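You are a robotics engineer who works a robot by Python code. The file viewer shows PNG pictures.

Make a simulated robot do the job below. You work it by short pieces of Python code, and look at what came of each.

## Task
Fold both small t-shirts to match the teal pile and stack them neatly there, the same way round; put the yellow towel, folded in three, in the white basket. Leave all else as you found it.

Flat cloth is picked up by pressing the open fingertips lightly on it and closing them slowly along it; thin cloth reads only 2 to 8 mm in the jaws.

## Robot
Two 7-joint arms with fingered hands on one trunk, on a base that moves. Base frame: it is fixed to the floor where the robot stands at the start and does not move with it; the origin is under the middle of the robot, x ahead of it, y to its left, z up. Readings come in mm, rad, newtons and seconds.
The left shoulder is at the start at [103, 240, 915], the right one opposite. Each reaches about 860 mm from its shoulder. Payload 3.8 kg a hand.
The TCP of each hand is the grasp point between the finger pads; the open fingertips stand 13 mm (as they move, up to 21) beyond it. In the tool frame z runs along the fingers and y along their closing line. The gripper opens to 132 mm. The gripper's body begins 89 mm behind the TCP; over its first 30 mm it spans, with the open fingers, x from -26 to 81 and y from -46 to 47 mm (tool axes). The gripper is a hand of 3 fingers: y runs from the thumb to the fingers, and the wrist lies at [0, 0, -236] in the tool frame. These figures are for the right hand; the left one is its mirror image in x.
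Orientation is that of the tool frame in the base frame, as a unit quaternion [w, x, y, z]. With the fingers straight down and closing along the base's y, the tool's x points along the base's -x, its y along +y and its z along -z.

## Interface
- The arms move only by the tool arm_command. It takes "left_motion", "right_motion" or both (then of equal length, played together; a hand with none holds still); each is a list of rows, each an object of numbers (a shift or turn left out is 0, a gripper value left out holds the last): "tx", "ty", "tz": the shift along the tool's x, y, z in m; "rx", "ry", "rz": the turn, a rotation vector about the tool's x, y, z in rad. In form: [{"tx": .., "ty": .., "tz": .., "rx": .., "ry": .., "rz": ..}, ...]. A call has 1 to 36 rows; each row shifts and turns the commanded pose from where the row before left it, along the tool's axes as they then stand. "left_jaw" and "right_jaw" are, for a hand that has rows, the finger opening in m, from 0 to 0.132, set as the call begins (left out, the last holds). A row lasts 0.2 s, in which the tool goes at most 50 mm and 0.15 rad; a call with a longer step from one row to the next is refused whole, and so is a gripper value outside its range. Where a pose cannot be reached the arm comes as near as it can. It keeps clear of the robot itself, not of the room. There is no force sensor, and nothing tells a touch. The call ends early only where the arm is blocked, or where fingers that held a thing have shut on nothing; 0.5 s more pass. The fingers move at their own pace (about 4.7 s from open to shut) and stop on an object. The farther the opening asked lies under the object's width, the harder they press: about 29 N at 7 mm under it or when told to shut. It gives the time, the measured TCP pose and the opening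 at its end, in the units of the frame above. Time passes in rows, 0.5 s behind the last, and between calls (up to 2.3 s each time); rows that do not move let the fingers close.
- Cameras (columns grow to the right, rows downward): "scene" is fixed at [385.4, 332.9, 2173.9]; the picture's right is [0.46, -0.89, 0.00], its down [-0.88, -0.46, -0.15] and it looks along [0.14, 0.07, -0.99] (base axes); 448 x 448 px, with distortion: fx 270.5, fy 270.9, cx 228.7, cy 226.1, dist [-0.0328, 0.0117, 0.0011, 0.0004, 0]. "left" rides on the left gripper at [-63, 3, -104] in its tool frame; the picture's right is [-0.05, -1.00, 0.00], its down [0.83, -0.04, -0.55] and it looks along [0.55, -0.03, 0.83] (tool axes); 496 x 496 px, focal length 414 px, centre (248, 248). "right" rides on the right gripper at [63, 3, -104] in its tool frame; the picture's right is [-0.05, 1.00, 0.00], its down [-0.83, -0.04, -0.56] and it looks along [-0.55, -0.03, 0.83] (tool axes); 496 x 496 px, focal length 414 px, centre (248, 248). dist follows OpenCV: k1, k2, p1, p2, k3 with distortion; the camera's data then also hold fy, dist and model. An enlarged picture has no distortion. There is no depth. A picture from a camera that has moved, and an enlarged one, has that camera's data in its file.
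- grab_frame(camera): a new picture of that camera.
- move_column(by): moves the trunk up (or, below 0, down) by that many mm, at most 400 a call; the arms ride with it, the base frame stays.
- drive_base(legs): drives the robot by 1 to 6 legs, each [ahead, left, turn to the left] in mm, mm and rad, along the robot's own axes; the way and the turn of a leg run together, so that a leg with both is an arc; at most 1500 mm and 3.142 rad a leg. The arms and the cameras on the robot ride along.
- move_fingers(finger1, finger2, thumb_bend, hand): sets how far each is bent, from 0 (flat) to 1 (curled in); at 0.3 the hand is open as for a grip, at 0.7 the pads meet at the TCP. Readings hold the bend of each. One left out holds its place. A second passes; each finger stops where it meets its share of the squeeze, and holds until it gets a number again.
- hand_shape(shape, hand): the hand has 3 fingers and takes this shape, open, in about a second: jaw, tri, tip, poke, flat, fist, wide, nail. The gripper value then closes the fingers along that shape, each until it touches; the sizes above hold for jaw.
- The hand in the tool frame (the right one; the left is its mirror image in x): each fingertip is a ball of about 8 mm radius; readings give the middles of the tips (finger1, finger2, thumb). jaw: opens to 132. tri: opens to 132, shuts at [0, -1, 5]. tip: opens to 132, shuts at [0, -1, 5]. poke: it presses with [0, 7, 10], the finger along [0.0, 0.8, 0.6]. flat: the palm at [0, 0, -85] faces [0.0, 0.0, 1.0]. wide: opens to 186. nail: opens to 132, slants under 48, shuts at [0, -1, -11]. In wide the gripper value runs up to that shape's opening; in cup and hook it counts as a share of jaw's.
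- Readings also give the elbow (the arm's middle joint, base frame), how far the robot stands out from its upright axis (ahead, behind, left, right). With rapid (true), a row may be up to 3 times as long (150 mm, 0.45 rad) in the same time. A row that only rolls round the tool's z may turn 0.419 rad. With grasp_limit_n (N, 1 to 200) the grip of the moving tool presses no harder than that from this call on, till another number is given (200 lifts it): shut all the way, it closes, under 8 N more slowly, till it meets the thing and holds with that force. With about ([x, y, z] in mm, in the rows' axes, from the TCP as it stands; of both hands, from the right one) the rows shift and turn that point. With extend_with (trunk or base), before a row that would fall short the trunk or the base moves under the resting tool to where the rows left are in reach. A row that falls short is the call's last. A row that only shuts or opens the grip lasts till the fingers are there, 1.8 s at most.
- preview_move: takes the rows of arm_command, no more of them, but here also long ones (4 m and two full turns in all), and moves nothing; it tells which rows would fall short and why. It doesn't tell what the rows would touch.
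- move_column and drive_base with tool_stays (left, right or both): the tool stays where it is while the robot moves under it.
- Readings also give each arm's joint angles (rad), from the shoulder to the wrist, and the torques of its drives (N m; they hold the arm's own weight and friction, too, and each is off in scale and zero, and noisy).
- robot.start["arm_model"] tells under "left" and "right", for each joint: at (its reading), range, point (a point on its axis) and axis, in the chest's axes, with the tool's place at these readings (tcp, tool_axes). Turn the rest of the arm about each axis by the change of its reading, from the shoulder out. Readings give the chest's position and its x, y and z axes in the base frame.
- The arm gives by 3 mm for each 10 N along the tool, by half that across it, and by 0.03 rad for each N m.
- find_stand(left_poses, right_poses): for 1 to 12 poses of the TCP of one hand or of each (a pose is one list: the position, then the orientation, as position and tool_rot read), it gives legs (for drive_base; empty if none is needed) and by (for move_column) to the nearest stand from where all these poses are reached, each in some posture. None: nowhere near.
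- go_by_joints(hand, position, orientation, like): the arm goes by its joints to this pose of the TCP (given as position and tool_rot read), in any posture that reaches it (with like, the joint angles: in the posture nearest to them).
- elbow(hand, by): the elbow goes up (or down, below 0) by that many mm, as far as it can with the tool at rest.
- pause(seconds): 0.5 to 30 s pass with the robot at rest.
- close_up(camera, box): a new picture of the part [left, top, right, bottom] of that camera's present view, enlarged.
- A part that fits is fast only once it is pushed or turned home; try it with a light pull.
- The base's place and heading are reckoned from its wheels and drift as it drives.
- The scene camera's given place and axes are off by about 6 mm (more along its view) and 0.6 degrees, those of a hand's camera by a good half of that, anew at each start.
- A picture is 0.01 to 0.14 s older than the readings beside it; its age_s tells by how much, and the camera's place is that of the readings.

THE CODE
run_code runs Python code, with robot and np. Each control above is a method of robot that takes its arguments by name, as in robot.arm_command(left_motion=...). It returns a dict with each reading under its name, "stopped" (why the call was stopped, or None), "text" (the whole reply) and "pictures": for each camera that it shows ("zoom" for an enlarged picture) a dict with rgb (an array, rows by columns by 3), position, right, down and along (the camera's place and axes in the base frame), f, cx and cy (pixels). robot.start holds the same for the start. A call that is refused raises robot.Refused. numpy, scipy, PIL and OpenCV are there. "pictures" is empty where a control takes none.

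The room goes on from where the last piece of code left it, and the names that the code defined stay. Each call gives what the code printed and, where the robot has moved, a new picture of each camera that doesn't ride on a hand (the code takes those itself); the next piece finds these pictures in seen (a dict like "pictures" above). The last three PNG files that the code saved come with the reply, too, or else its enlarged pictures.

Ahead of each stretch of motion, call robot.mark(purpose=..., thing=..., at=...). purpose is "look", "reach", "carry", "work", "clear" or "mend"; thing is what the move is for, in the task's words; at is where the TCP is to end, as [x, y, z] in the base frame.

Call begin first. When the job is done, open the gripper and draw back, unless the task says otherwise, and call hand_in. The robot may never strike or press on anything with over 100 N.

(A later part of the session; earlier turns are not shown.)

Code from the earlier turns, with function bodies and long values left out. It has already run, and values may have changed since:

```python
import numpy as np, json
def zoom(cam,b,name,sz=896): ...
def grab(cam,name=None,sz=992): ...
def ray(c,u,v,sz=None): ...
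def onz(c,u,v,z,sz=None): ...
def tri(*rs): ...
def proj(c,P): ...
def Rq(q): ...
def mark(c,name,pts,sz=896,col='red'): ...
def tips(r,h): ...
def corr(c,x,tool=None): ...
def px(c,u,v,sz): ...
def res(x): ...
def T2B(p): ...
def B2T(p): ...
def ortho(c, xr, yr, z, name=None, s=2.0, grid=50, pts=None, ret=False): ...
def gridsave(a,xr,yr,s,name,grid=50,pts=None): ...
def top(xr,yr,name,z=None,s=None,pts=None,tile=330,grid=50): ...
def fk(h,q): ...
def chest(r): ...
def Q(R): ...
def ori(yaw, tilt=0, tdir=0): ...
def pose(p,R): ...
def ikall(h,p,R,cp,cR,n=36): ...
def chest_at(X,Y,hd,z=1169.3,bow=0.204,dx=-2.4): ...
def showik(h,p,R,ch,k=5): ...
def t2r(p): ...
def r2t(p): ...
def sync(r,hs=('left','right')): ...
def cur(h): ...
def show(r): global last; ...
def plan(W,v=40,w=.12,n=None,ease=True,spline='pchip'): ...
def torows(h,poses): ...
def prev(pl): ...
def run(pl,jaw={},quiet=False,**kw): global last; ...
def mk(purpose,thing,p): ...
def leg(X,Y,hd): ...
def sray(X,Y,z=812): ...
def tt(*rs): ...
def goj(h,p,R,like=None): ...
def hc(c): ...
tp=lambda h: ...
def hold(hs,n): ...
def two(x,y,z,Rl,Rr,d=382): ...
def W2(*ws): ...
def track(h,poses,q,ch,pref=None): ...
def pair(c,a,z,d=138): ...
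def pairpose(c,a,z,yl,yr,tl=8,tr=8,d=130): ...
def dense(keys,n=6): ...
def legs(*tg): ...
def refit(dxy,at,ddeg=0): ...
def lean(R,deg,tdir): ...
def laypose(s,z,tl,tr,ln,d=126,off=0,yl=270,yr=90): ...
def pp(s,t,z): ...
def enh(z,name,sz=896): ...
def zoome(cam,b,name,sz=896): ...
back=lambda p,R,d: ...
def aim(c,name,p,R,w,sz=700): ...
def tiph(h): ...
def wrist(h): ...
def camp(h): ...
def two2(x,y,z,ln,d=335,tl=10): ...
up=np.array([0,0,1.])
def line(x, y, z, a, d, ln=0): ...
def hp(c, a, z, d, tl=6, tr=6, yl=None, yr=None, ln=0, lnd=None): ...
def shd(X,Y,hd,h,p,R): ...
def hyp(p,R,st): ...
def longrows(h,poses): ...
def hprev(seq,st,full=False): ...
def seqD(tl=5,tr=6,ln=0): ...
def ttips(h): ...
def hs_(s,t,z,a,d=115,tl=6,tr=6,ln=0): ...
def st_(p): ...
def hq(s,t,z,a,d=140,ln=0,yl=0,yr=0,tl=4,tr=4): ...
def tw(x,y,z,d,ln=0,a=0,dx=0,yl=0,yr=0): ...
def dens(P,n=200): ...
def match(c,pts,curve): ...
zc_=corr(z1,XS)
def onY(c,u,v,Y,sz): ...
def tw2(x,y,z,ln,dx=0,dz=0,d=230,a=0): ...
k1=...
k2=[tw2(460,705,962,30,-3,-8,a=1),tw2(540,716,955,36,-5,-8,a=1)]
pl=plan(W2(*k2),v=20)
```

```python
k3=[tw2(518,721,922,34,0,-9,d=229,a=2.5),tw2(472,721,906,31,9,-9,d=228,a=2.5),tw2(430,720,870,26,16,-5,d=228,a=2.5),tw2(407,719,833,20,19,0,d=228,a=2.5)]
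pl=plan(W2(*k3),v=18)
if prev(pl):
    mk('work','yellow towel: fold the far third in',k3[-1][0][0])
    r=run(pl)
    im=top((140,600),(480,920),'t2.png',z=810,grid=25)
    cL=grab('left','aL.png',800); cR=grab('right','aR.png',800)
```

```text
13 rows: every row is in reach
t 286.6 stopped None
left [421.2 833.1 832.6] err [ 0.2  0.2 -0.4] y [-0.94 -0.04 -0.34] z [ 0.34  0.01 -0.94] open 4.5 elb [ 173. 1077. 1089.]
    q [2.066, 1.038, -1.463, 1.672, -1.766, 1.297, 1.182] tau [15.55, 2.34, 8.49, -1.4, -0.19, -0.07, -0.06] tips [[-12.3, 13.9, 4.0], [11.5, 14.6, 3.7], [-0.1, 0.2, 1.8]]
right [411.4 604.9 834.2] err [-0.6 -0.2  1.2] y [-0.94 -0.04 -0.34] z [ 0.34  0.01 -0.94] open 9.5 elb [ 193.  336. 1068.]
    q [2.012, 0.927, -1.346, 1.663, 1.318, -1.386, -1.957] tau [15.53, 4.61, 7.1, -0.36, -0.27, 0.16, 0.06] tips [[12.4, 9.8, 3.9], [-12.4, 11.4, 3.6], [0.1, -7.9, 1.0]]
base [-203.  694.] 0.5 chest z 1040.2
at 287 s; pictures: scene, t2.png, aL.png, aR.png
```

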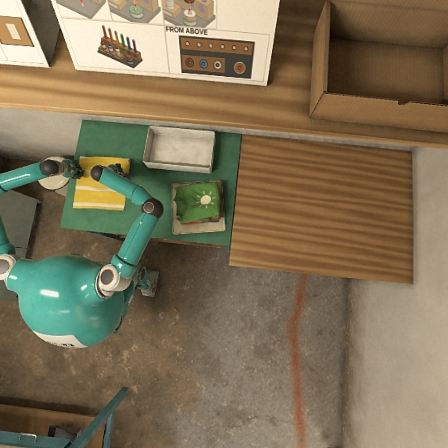

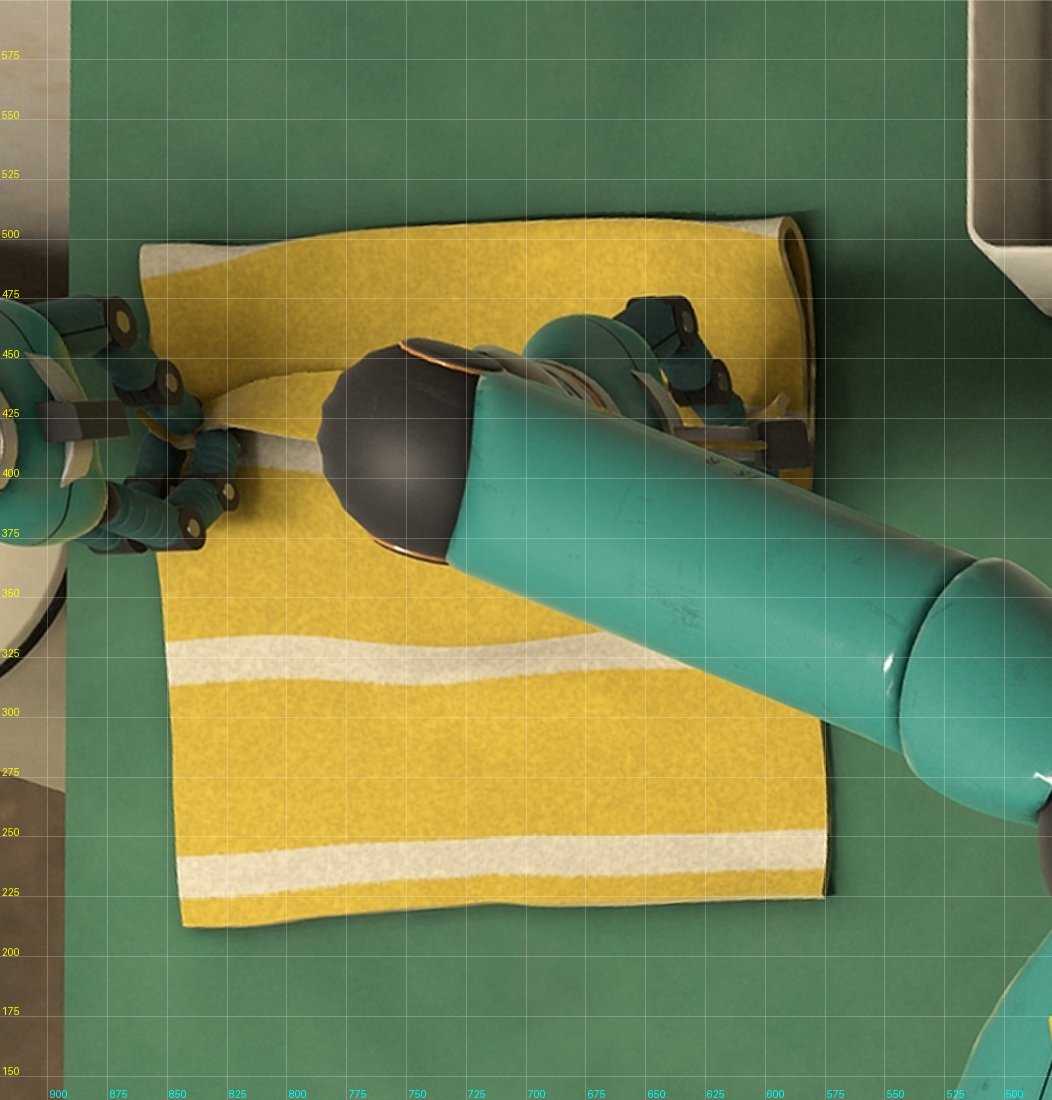

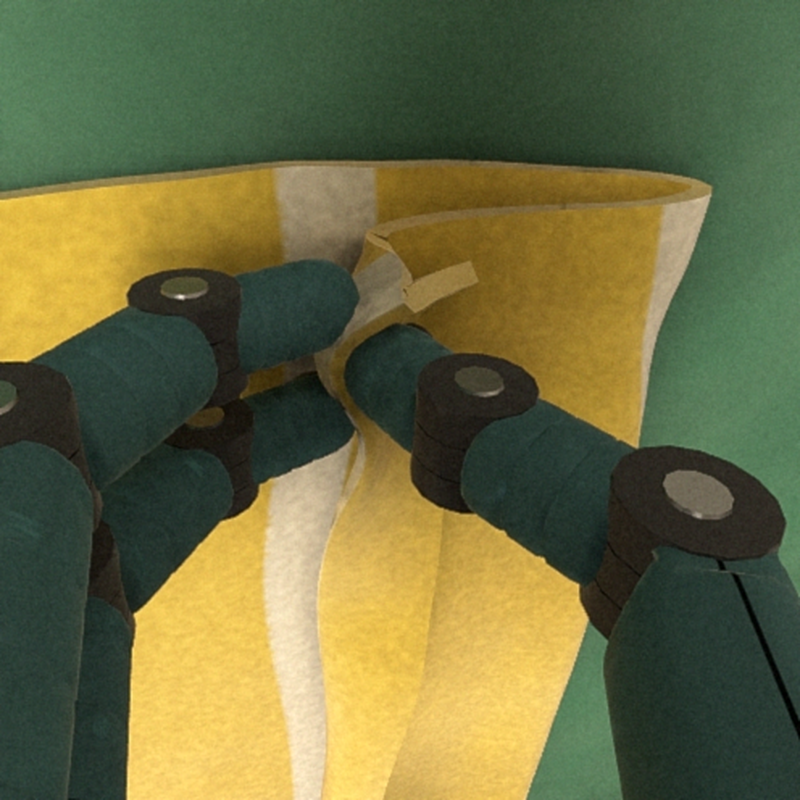

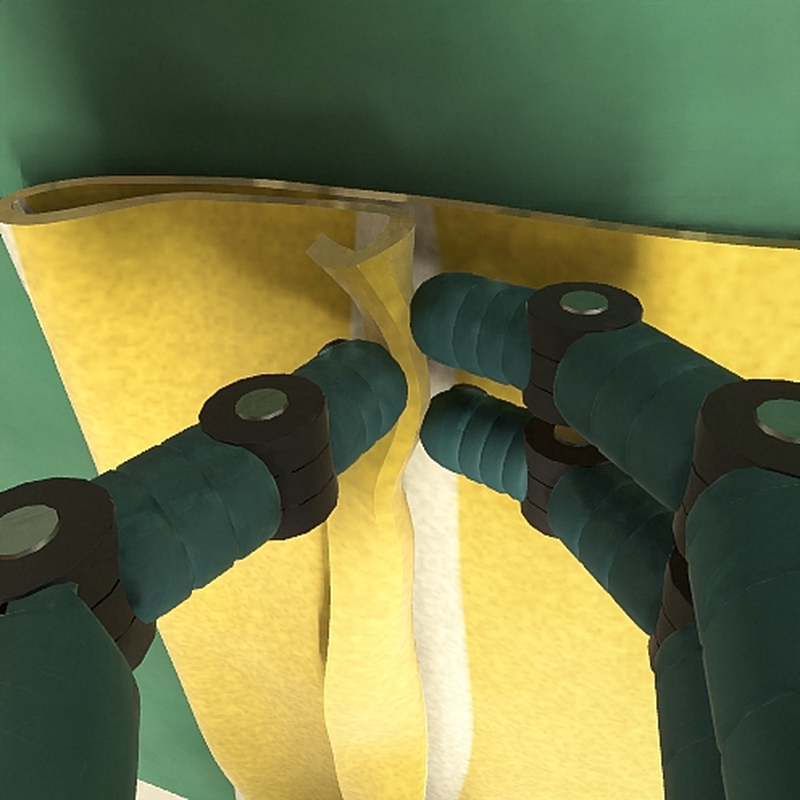

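```python
K=[(406,831,17),(405,829,14),(403,828,11),(399,827,9),(392,827,7),(383,828,5),(372,830,3),(360,835,2),(344,846,1),(322,860,0),(298,870,0),(276,873,0),(260,872,0),(252,870,0)]
ks=[]
for i,(x,z,l) in enumerate(K):
    f=max(0,(i-7)/6)
    ks.append(tw2(x,719-(407-x)*0.05,z,l,19*(1-f),0,d=228-4*f,a=2.5))
pl={'left':[k[0] for k in ks],'right':[k[1] for k in ks]}
pL=np.array([236.5,822,815.]);pR=np.array([246.5,598,816.]);Rl=ori(182.5);Rr=ori(181.5)
if prev(pl):
    mk('reach','yellow towel near corners',pL)
    r=run(pl,jaw={'left':28,'right':28})
    im=top((140,600),(480,920),'t2.png',z=810,grid=25)
    cL=hc(grab('left')); cR=hc(grab('right'))
    aim(cL,'aL.png',pL,Rl,28,sz=900);aim(cR,'aR.png',pR,Rr,28,sz=900)
```

```text
14 rows: every row is in reach
t 290.0 stopped None
left [247.  823.5 870. ] err [-0.1  0.3 -0. ] y [-1.   -0.04 -0.  ] z [ 0. -0. -1.] open 26.9 elb [ 148. 1107. 1117.]
    q [2.138, 1.175, -1.375, 2.044, -1.36, 1.51, 1.375] tau [12.93, 2.1, 8.09, -1.87, 0.08, 0.01, -0.1] tips [[-11.1, 22.1, 4.1], [11.9, 22.4, 5.7], [-0.1, -23.4, 4.1]]
right [256.9 599.4 870.9] err [-0.   0.   0.9] y [-1.   -0.04 -0.  ] z [ 0. -0. -1.] open 28.6 elb [ 179.  312. 1090.]
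    q [2.056, 1.028, -1.241, 1.958, 1.726, -1.616, -1.777] tau [13.95, 3.61, 6.71, -0.53, -0.01, 0.1, 0.01] tips [[12.0, 22.8, 4.9], [-11.8, 21.7, 4.6], [-0.6, -23.0, 3.4]]
base [-203.  694.] 0.5 chest z 1039.4
at 290 s; pictures: scene, t2.png, aL.png, aR.png
```

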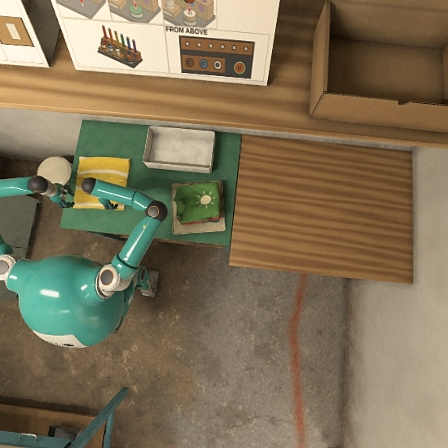

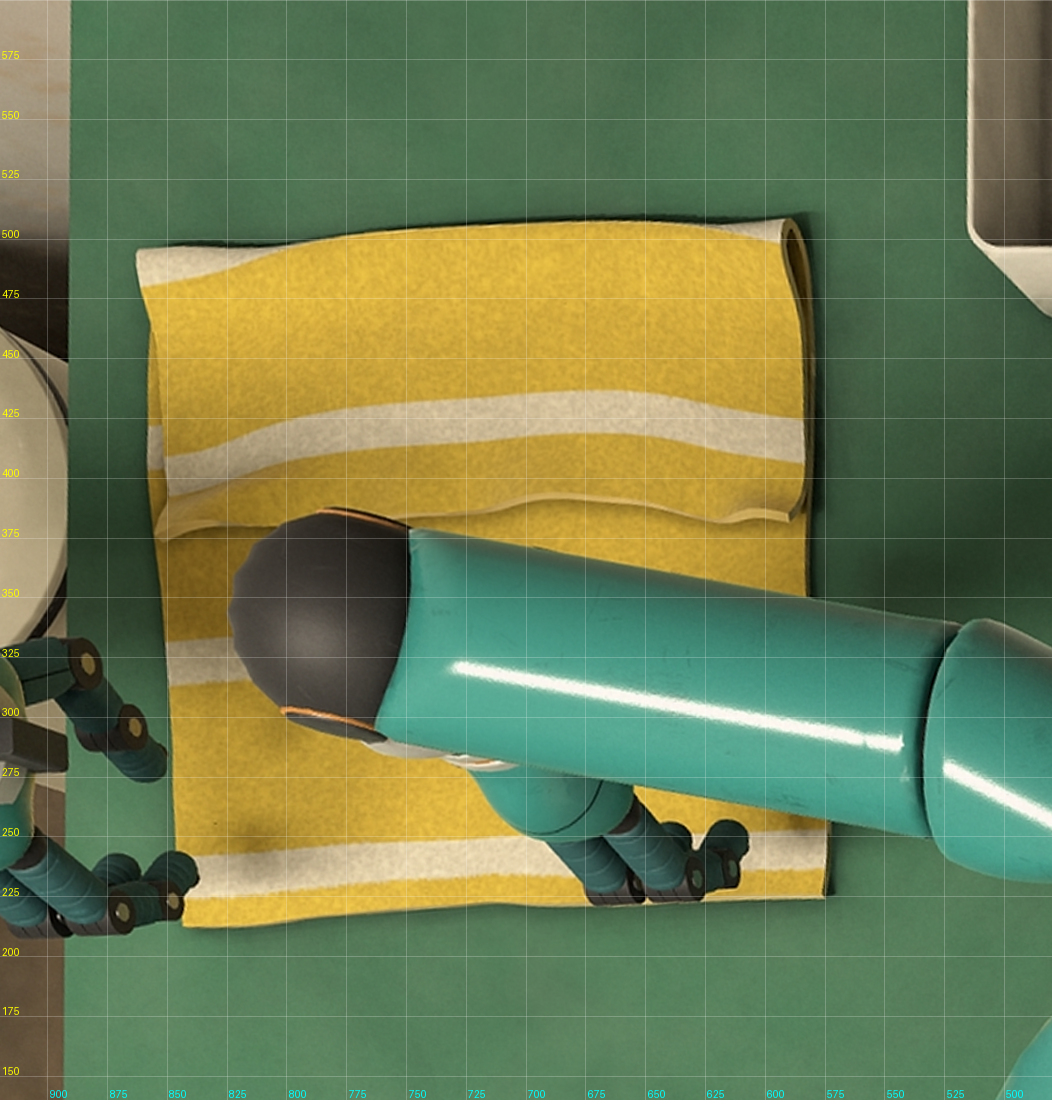

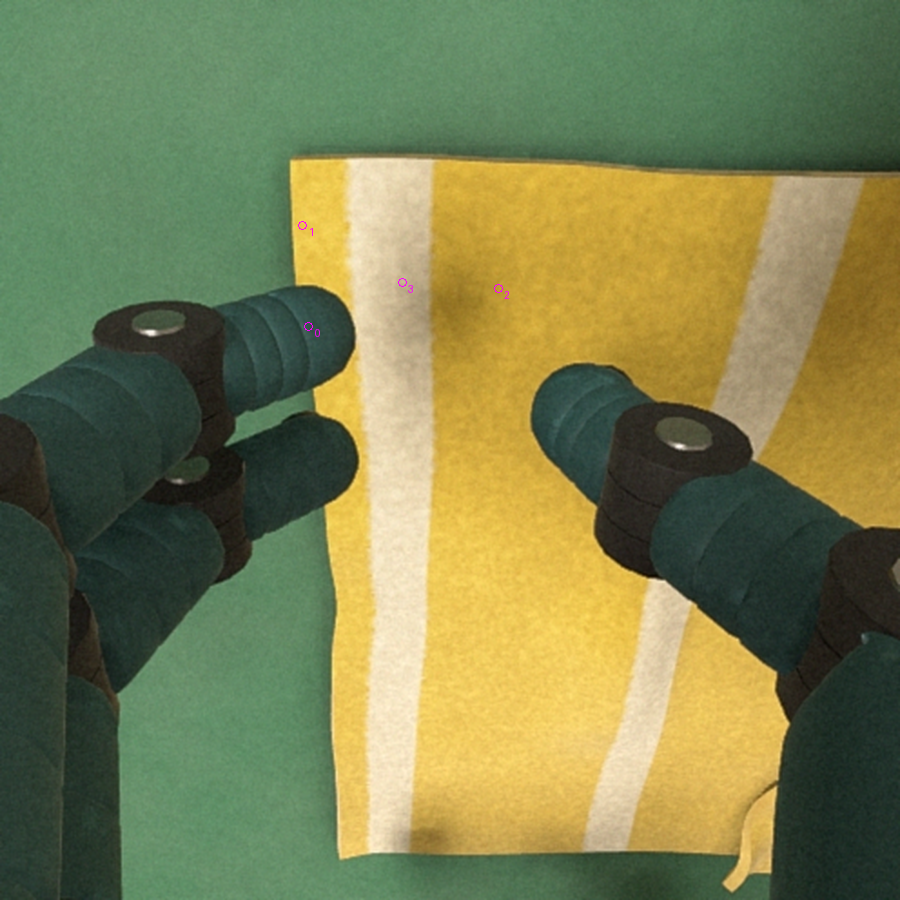

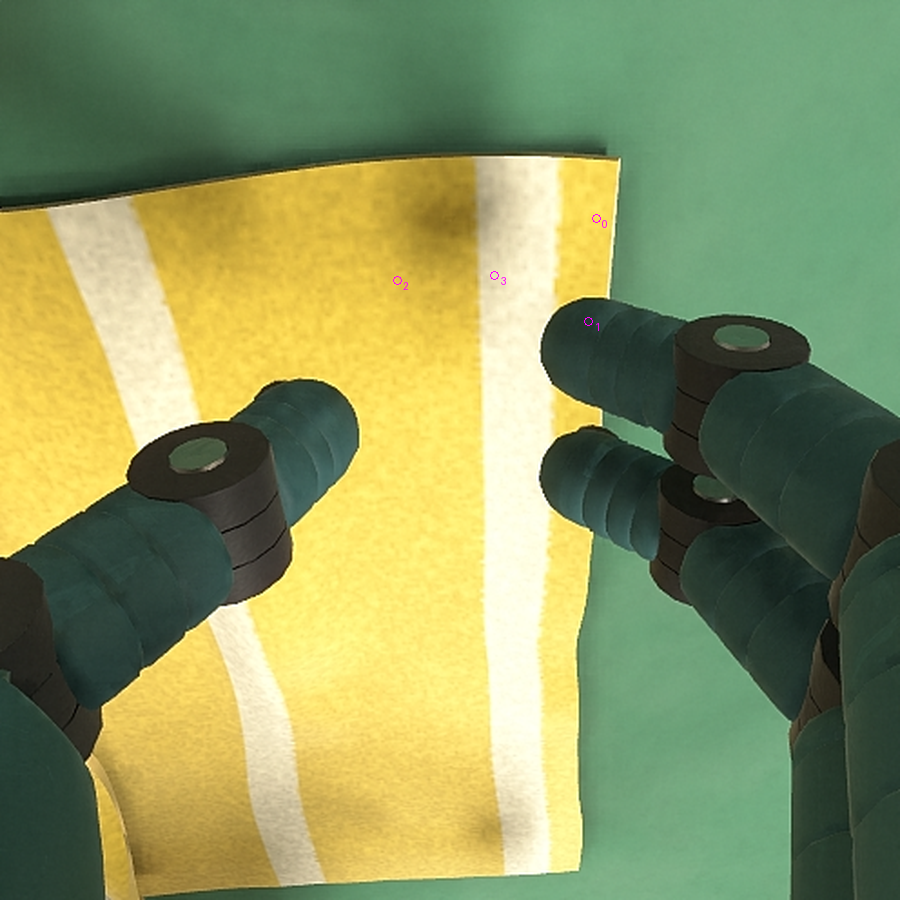

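```python
pL=np.array([237,824,815.]);pR=np.array([246,597,816.])
pl=plan(W2(((pL+[1,0,18],Rl),(pR+[1,0,18],Rr)),((pL,Rl),(pR,Rr))),v=22)
if prev(pl):
    r=run(pl)
    e=[r2t(np.array(r[h+'_position']))[2]-p[2] for h,p in (('left',pL),('right',pR))]; print(e)
    if min(e)>1.2 and max(e)<5.5:
        r=run(hold(['left','right'],1),jaw={'left':0,'right':0})
    cL=grab('left','aL.png',800); cR=grab('right','aR.png',800)
    im=top((140,600),(480,920),'t2.png',z=810,grid=25)
```

```text
5 rows: every row is in reach
t 291.3 stopped None
left [236.7 824.2 817.7] err [-0.3  0.2  2.7] y [-1.   -0.04 -0.  ] z [ 0.01 -0.   -1.  ] open 27.2 elb [ 152. 1108. 1096.]
    q [2.065, 1.162, -1.447, 2.1, -1.473, 1.414, 1.424] tau [10.9, 1.21, 6.13, -0.88, -0.03, -0.32, 0.05] tips [[-11.1, 22.1, 4.1], [11.9, 21.7, 4.9], [-0.1, -23.4, 4.1]]
right [245.6 597.4 819.6] err [-0.4  0.4  3.6] y [-1.   -0.03 -0.  ] z [ 0.  0. -1.] open 29.0 elb [ 178.  305. 1067.]
    q [1.976, 1.028, -1.3, 2.021, 1.628, -1.524, -1.728] tau [11.4, 4.32, 4.9, 0.96, -0.01, 0.41, 0.05] tips [[12.0, 22.8, 4.9], [-11.8, 21.7, 4.6], [-0.6, -23.0, 3.4]]
base [-203.  694.] 0.5 chest z 1039.4
[np.float64(2.700000000000273), np.float64(3.60000000000025)]
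t 293.0 stopped None
left [237.3 823.9 817.1] err [ 0.3 -0.1  2.1] y [-1.   -0.04 -0.  ] z [ 0.01 -0.   -1.  ] open 7.8 elb [ 152. 1108. 1096.]
    q [2.065, 1.161, -1.447, 2.1, -1.473, 1.414, 1.424] tau [11.09, 1.78, 6.43, -0.41, 0.08, -0.04, -0.06] tips [[-12.1, 9.8, 4.2], [12.4, 10.5, 3.3], [-0.4, -6.5, 2.1]]
right [245.4 597.6 818.2] err [-0.6  0.6  2.2] y [-1.   -0.03 -0.  ] z [ 0.  0. -1.] open 14.0 elb [ 178.  306. 1066.]
    q [1.974, 1.028, -1.302, 2.023, 1.628, -1.522, -1.726] tau [13.21, 3.93, 5.66, 0.15, -0.3, -0.04, 0.12] tips [[12.4, 8.1, 1.1], [-12.2, 6.6, 1.4], [0.1, -9.7, -0.3]]
base [-203.  694.] 0.5 chest z 1039.2
at 293 s; pictures: scene, aL.png, aR.png, t2.png
```

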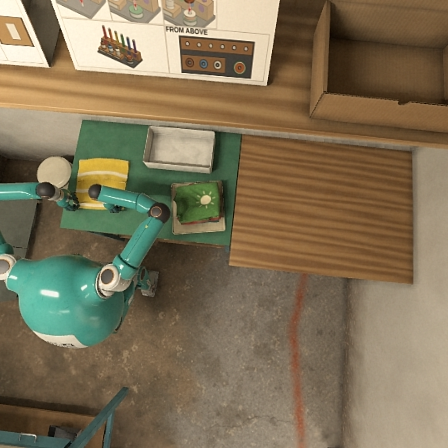

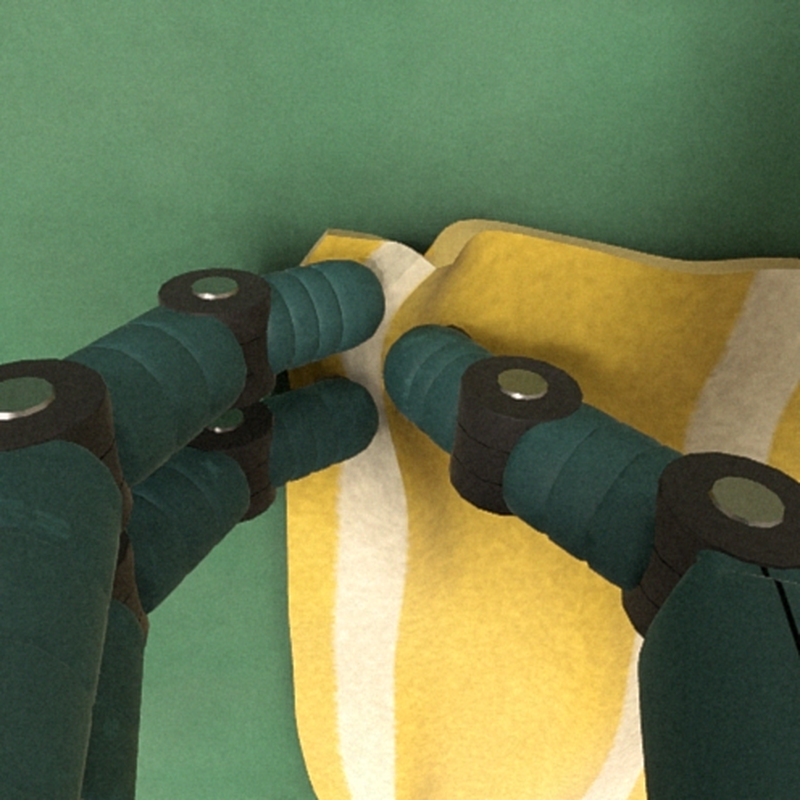

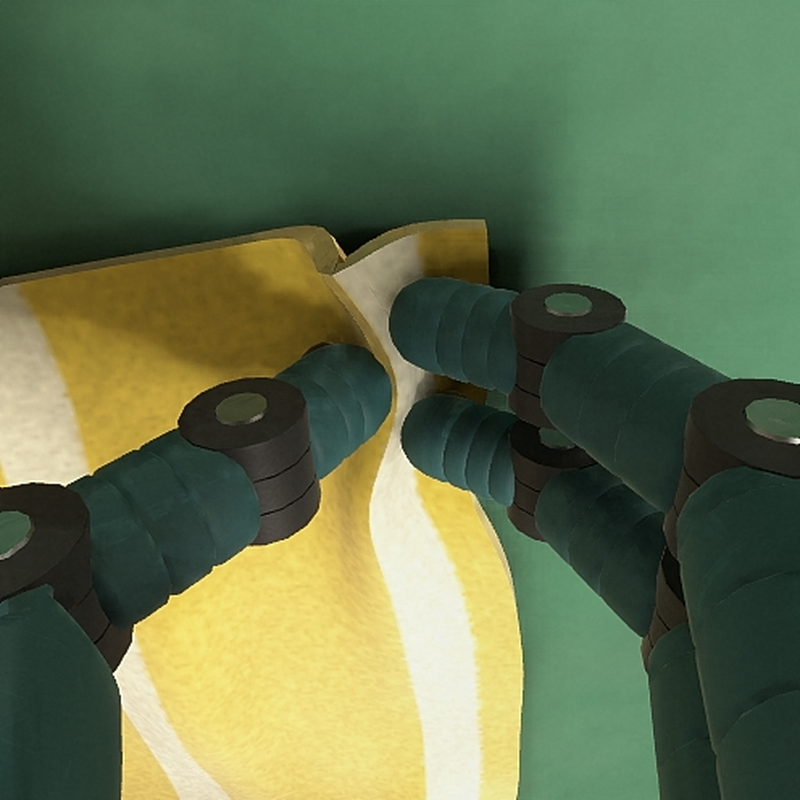

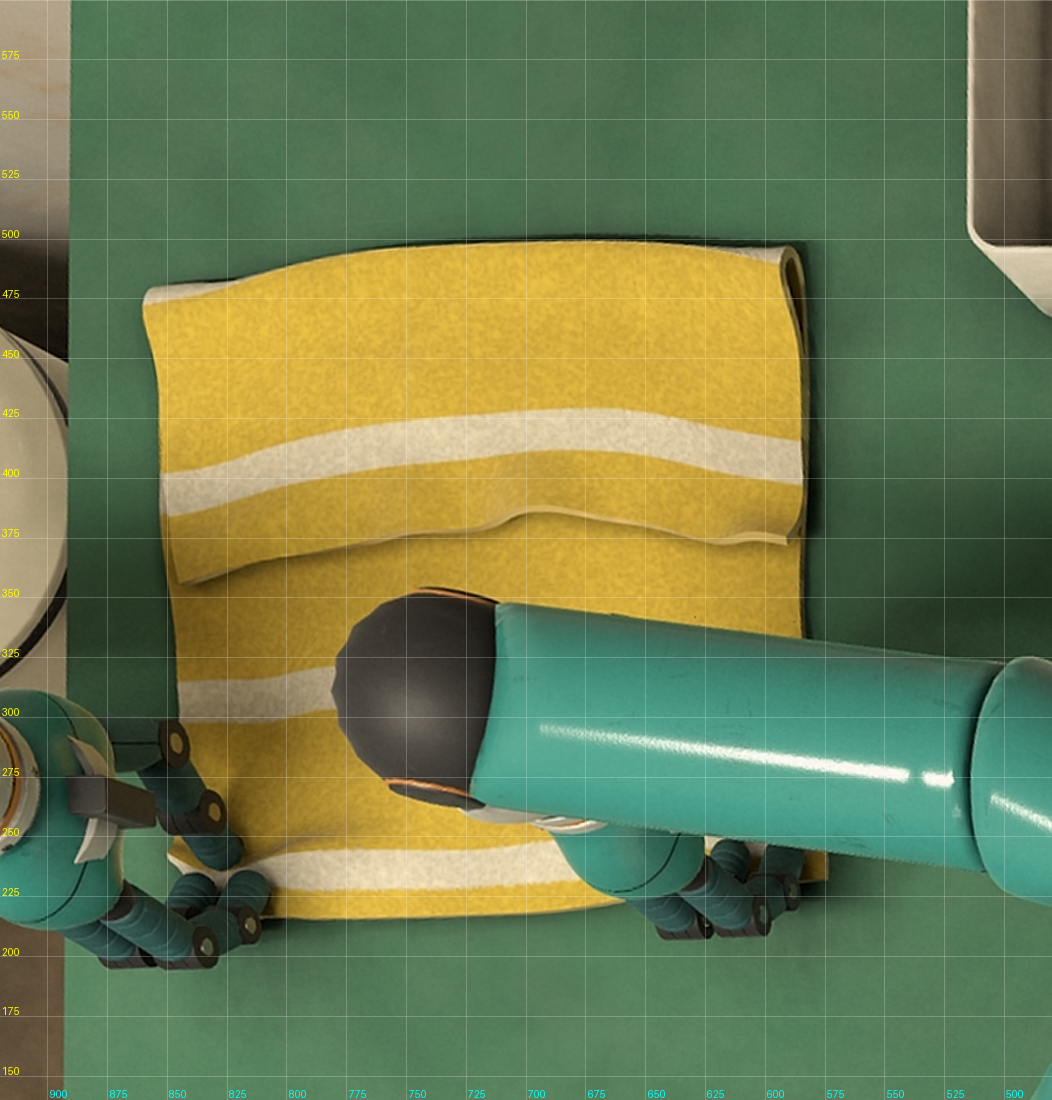

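```python
p0L=np.array([237,824,817.]);p0R=np.array([246,597,818.])
p1L=np.array([434,833,839.]);p1R=np.array([448,608,839.])
ws=[]
for th in [30,65,100,140,180]:
    f=(1-np.cos(np.radians(th)))/2; s=np.sin(np.radians(th))
    f=0.6*f+0.4*th/180
    a=p0L+(p1L-p0L)*f+up*80*s; b=p0R+(p1R-p0R)*f+up*80*s
    ws.append(((a,lean(ori(182.5+f),9*f,183)),(b,lean(ori(181.5+2*f),9*f,183))))
    print(a.round(),b.round(),np.linalg.norm(a-b).round())
pl=plan(W2(*ws),v=22)
if prev(pl):
    mk('work','yellow towel: fold the near third over',p1L)
    r=run(pl)
    cL=grab('left','aL.png',800); cR=grab('right','aR.png',800)
    im=top((280,600),(540,900),'t2.png',z=815,grid=25)
```

```text
[258. 825. 859.] [268. 598. 860.] 227.0
[300. 827. 896.] [310. 600. 897.] 227.0
[350. 829. 908.] [362. 603. 909.] 226.0
[403. 832. 887.] [416. 606. 887.] 226.0
[434. 833. 839.] [448. 608. 839.] 225.0
15 rows: every row is in reach
t 296.7 stopped None
left [434.2 833.5 839.6] err [0.2 0.5 0.6] y [-0.99 -0.06  0.16] z [-0.16 -0.01 -0.99] open 7.6 elb [ 208.  978. 1072.]
    q [2.098, 0.712, -1.419, 0.855, -1.347, 1.688, 0.658] tau [18.4, 3.19, 6.06, -0.42, 0.06, -0.02, 0.03] tips [[-12.0, 10.2, 5.2], [12.4, 10.5, 3.3], [-0.4, -6.5, 2.1]]
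right [447.8 608.4 840.2] err [-0.2  0.4  1.2] y [-0.99 -0.06  0.15] z [-0.15 -0.01 -0.99] open 10.5 elb [ 216.  477. 1061.]
    q [2.108, 0.494, -1.306, 0.588, 1.663, -1.745, -2.637] tau [18.71, 5.55, 4.05, 1.23, -0.04, -0.09, 0.1] tips [[11.7, 6.5, 4.0], [-11.4, 6.5, 2.5], [0.4, -9.7, 0.9]]
base [-203.  694.] 0.5 chest z 1039.1
at 297 s; pictures: scene, aL.png, aR.png, t2.png
```

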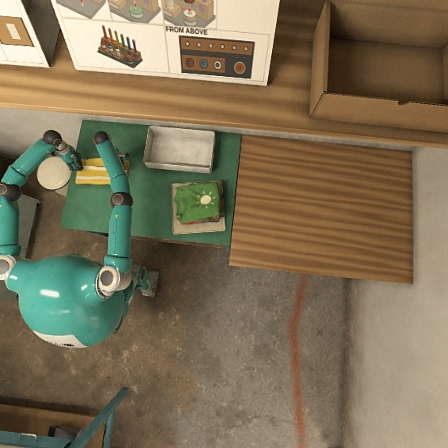

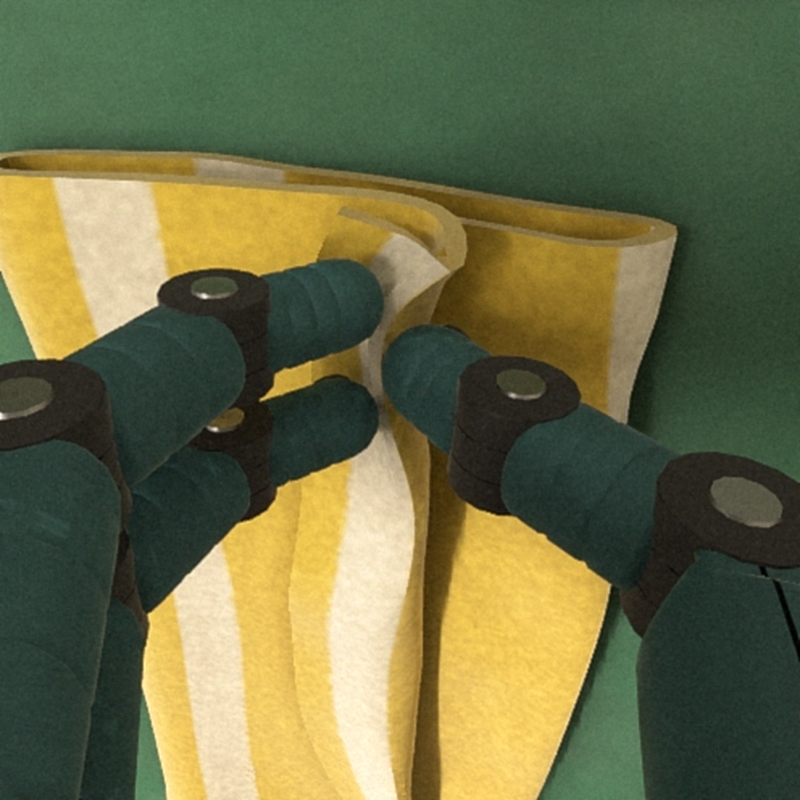

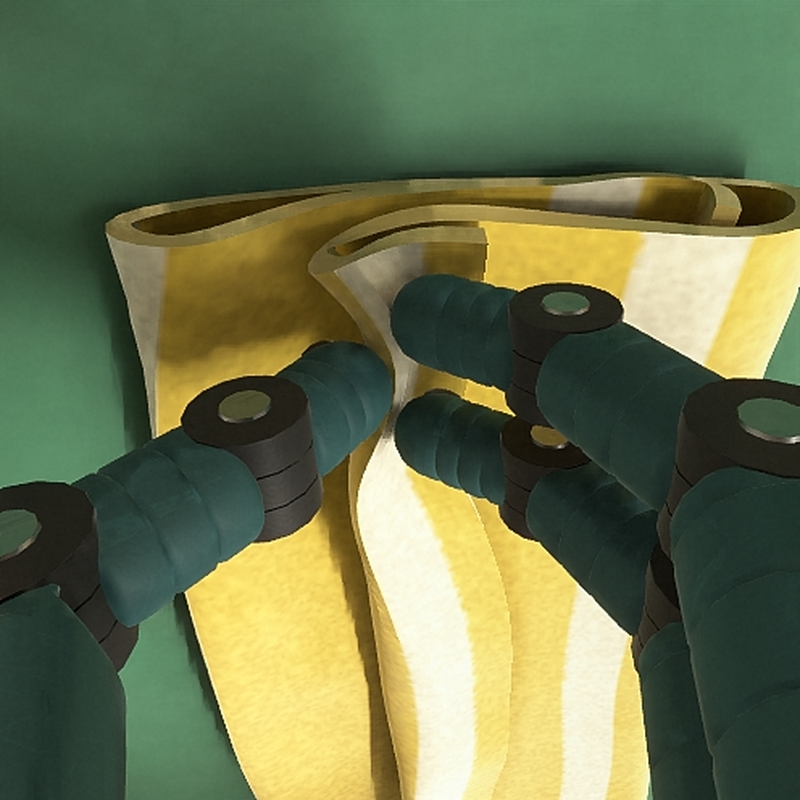

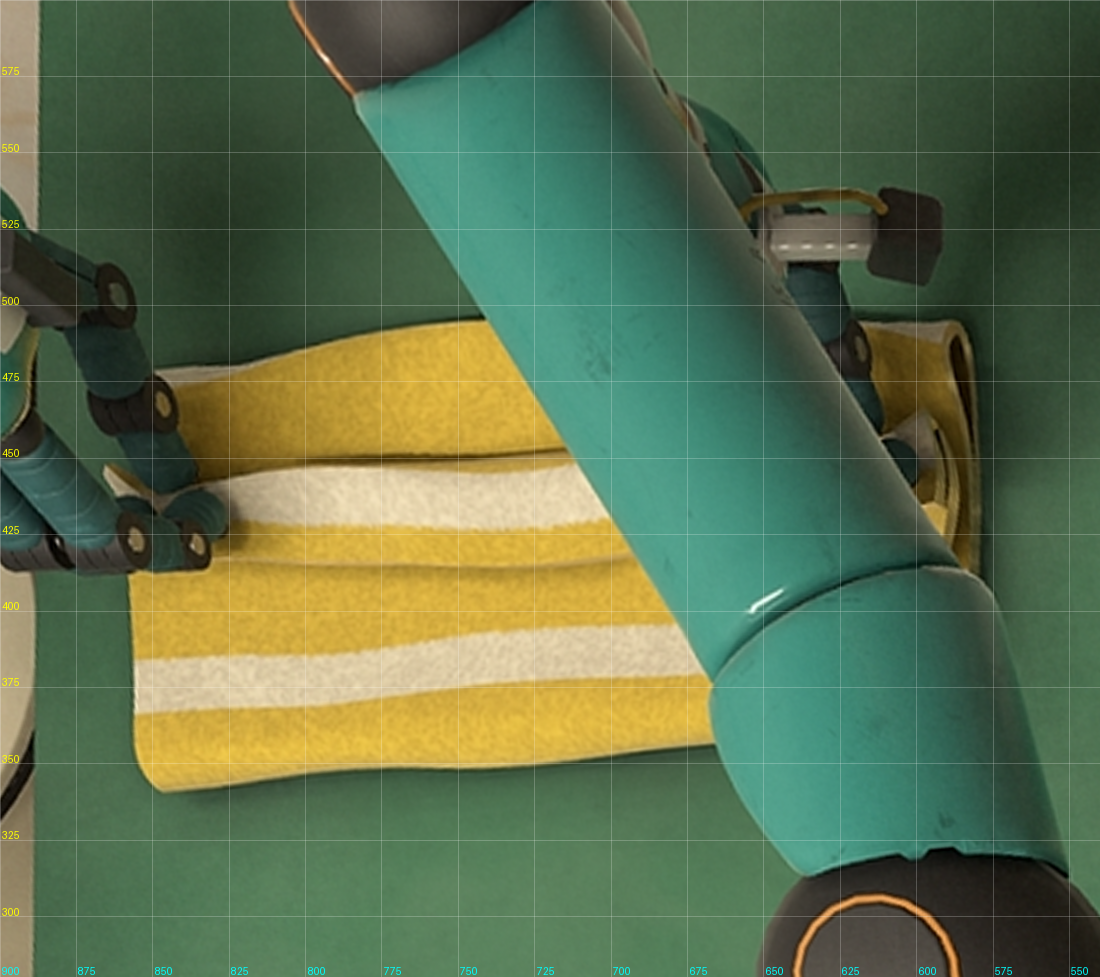

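```python
K=[(0,-1,8),(1,-2,7),(2,-2,6),(3,-2,5),(4,-2,4),(5,-2,3),(8,-2,2),(13,-2,1),(20,-1,0),(27,1,0),(33,5,0),(36,14,0),(35,26,0)]
pl={'left':[(p1L+[x,x*0.05,z],lean(ori(183.5),l,183)) for x,z,l in K],'right':[(p1R+[x,x*0.05,z],lean(ori(183.5),l,183)) for x,z,l in K]}
if prev(pl):
    mk('clear','yellow towel',pl['left'][-1][0])
    r=run(pl,jaw={'left':54,'right':54})
    cL=grab('left','aL.png',800); cR=grab('right','aR.png',800)
    im=top((280,600),(540,900),'t2.png',z=815,grid=25)
```

```text
13 rows: every row is in reach
t 299.7 stopped None
left [468.5 835.3 865.8] err [-0.5  0.5  0.8] y [-1.   -0.06 -0.  ] z [ 0.  0. -1.] open 54.7 elb [ 206.  979. 1091.]
    q [2.152, 0.728, -1.447, 0.864, -1.401, 1.59, 0.656] tau [18.48, 3.12, 6.11, -1.17, -0.04, -0.04, -0.05] tips [[-11.9, 35.2, 4.5], [10.9, 36.0, 5.0], [-0.5, -36.1, 3.4]]
right [482.9 609.8 866.9] err [-0.1  0.1  1.9] y [-1.   -0.06  0.  ] z [-0.  0. -1.] open 54.3 elb [ 214.  480. 1079.]
    q [2.159, 0.496, -1.332, 0.562, 1.63, -1.648, -2.66] tau [19.22, 4.81, 3.68, 0.04, -0.07, 0.0, 0.11] tips [[12.1, 35.3, 4.6], [-12.3, 35.1, 4.7], [-0.3, -35.6, 4.0]]
base [-203.  694.] 0.5 chest z 1040.2
at 300 s; pictures: scene, aL.png, aR.png, t2.png
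```

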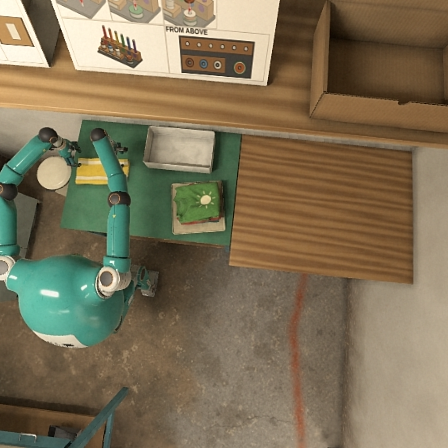

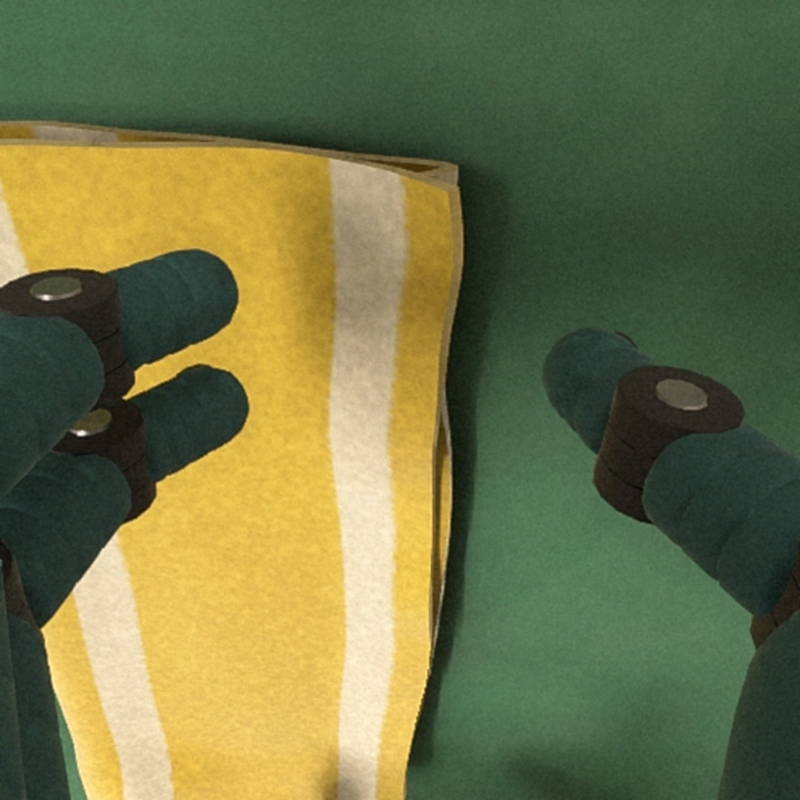

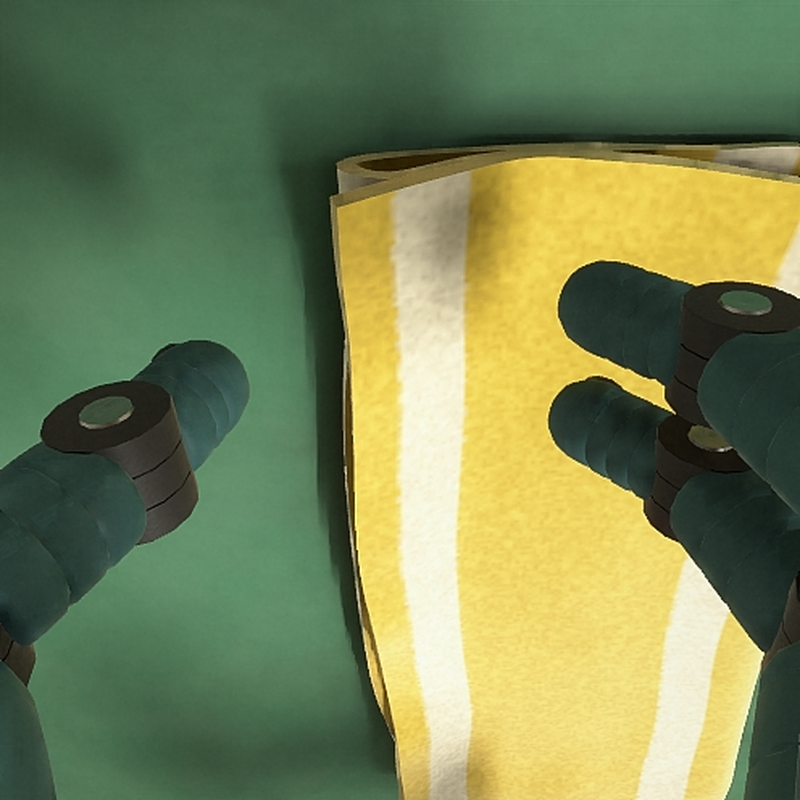

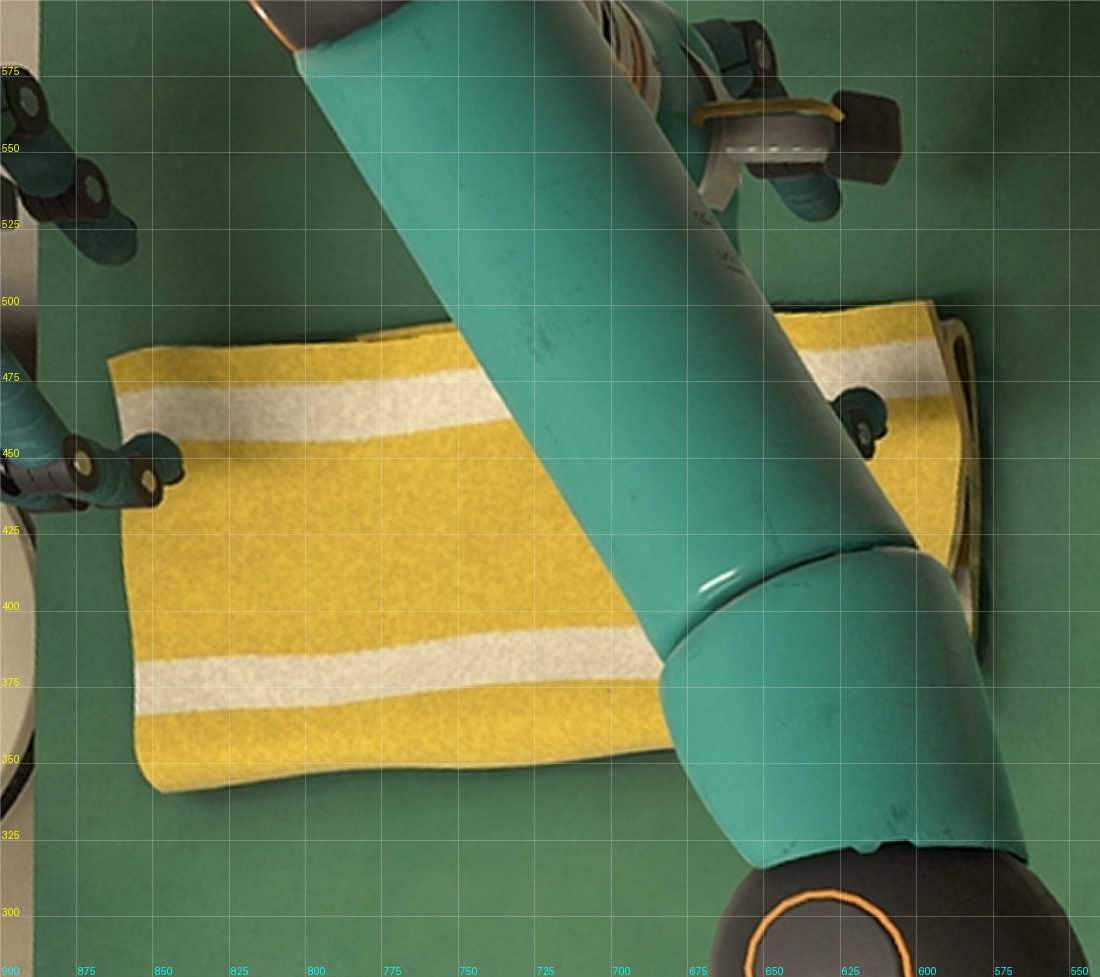

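```python
for l in (8,6,4):
    pL=np.array([464,811,816.]);pR=np.array([476,631,816.5])
    Rl=lean(ori(183.5),l,183.5);Rr=lean(ori(183.5),l,183.5)
    print(l,prev(plan(W2(((pL+[1,0,22],Rl),(pR+[1,0,22],Rr)),((pL,Rl),(pR,Rr))),v=20)))
im=top((420,760),(90,560),'t1.png',z=805,grid=25)
```

```text
5 rows: right hand would fall short: row 2, 3 (row 2: the arm is stretched; short by 5.0 mm and 0.017 rad; no clear posture reaches the last pose from here; it does with the base 100.0 mm ahead and 0.0 to the left; it does with the tool turned by [0.227, -0.471, 0.0] rad about the base axes; with extend_with the robot looks for a place from which the rows are in reach)
8 False
5 rows: right hand would fall short: row 3 (row 3: the arm is stretched; short by 16.0 mm and 0.052 rad; the last pose is in reach with the trunk moved by -100.0 mm; with extend_with the robot looks for a place from which the rows are in reach)
6 False
5 rows: right hand would fall short: row 3 (row 3: the arm is stretched; short by 5.0 mm and 0.017 rad; another posture of the arm reaches the last pose; with extend_with the robot looks for a place from which the rows are in reach)
4 False
at 300 s; pictures: scene, t1.png
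```

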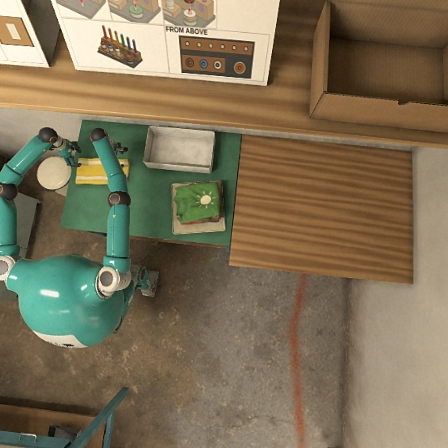

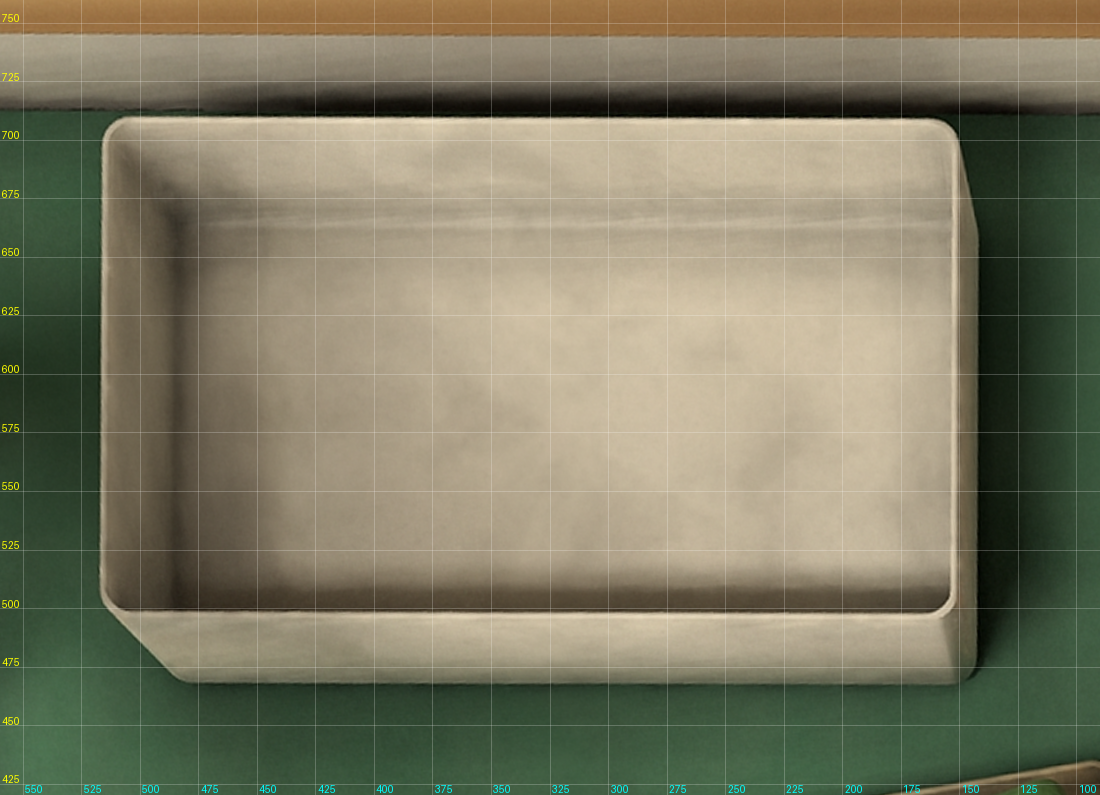

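```python
mk('reach','yellow towel folded edge',np.array([464,811,816.]))
r=robot.drive_base(legs=legs((-188,706,4.5)),tool_stays='both');sync(r);show(r)
l=8
pL=np.array([464,811,816.]);pR=np.array([476,631,816.5])
Rl=lean(ori(183.5),l,183.5);Rr=lean(ori(183.5),l,183.5)
print(prev(plan(W2(((pL+[1,0,22],Rl),(pR+[1,0,22],Rr)),((pL,Rl),(pR,Rr))),v=20)))
cL=hc(grab('left')); cR=hc(grab('right'))
aim(cL,'aL.png',pL,Rl,44,sz=900);aim(cR,'aR.png',pR,Rr,44,sz=900)
```

```text
t 301.5 stopped None
left [469.4 833.7 865.2] err [0. 0. 0.] y [-1.   -0.06 -0.  ] z [ 0.  0. -1.] open 54.7 elb [ 207.  976. 1090.]
    q [2.178, 0.604, -1.443, 0.806, -1.405, 1.595, 0.663] tau [18.27, 3.22, 5.88, -0.9, -0.02, -0.01, -0.05] tips [[-11.9, 35.2, 4.5], [10.9, 36.0, 5.0], [-0.5, -36.1, 3.4]]
right [482.  608.5 866.7] err [0. 0. 0.] y [-1.   -0.06 -0.  ] z [ 0. -0. -1.] open 54.3 elb [ 242.  432. 1078.]
    q [2.086, 0.766, -1.293, 0.963, 1.627, -1.649, -2.466] tau [18.54, 4.54, 5.3, 0.13, -0.02, -0.03, 0.02] tips [[12.1, 35.3, 4.6], [-12.3, 35.1, 4.7], [-0.3, -35.6, 4.0]]
base [-187.  703.] 4.1 chest z 1040.0
5 rows: every row is in reach
True
at 301 s; pictures: scene, aL.png, aR.png
```

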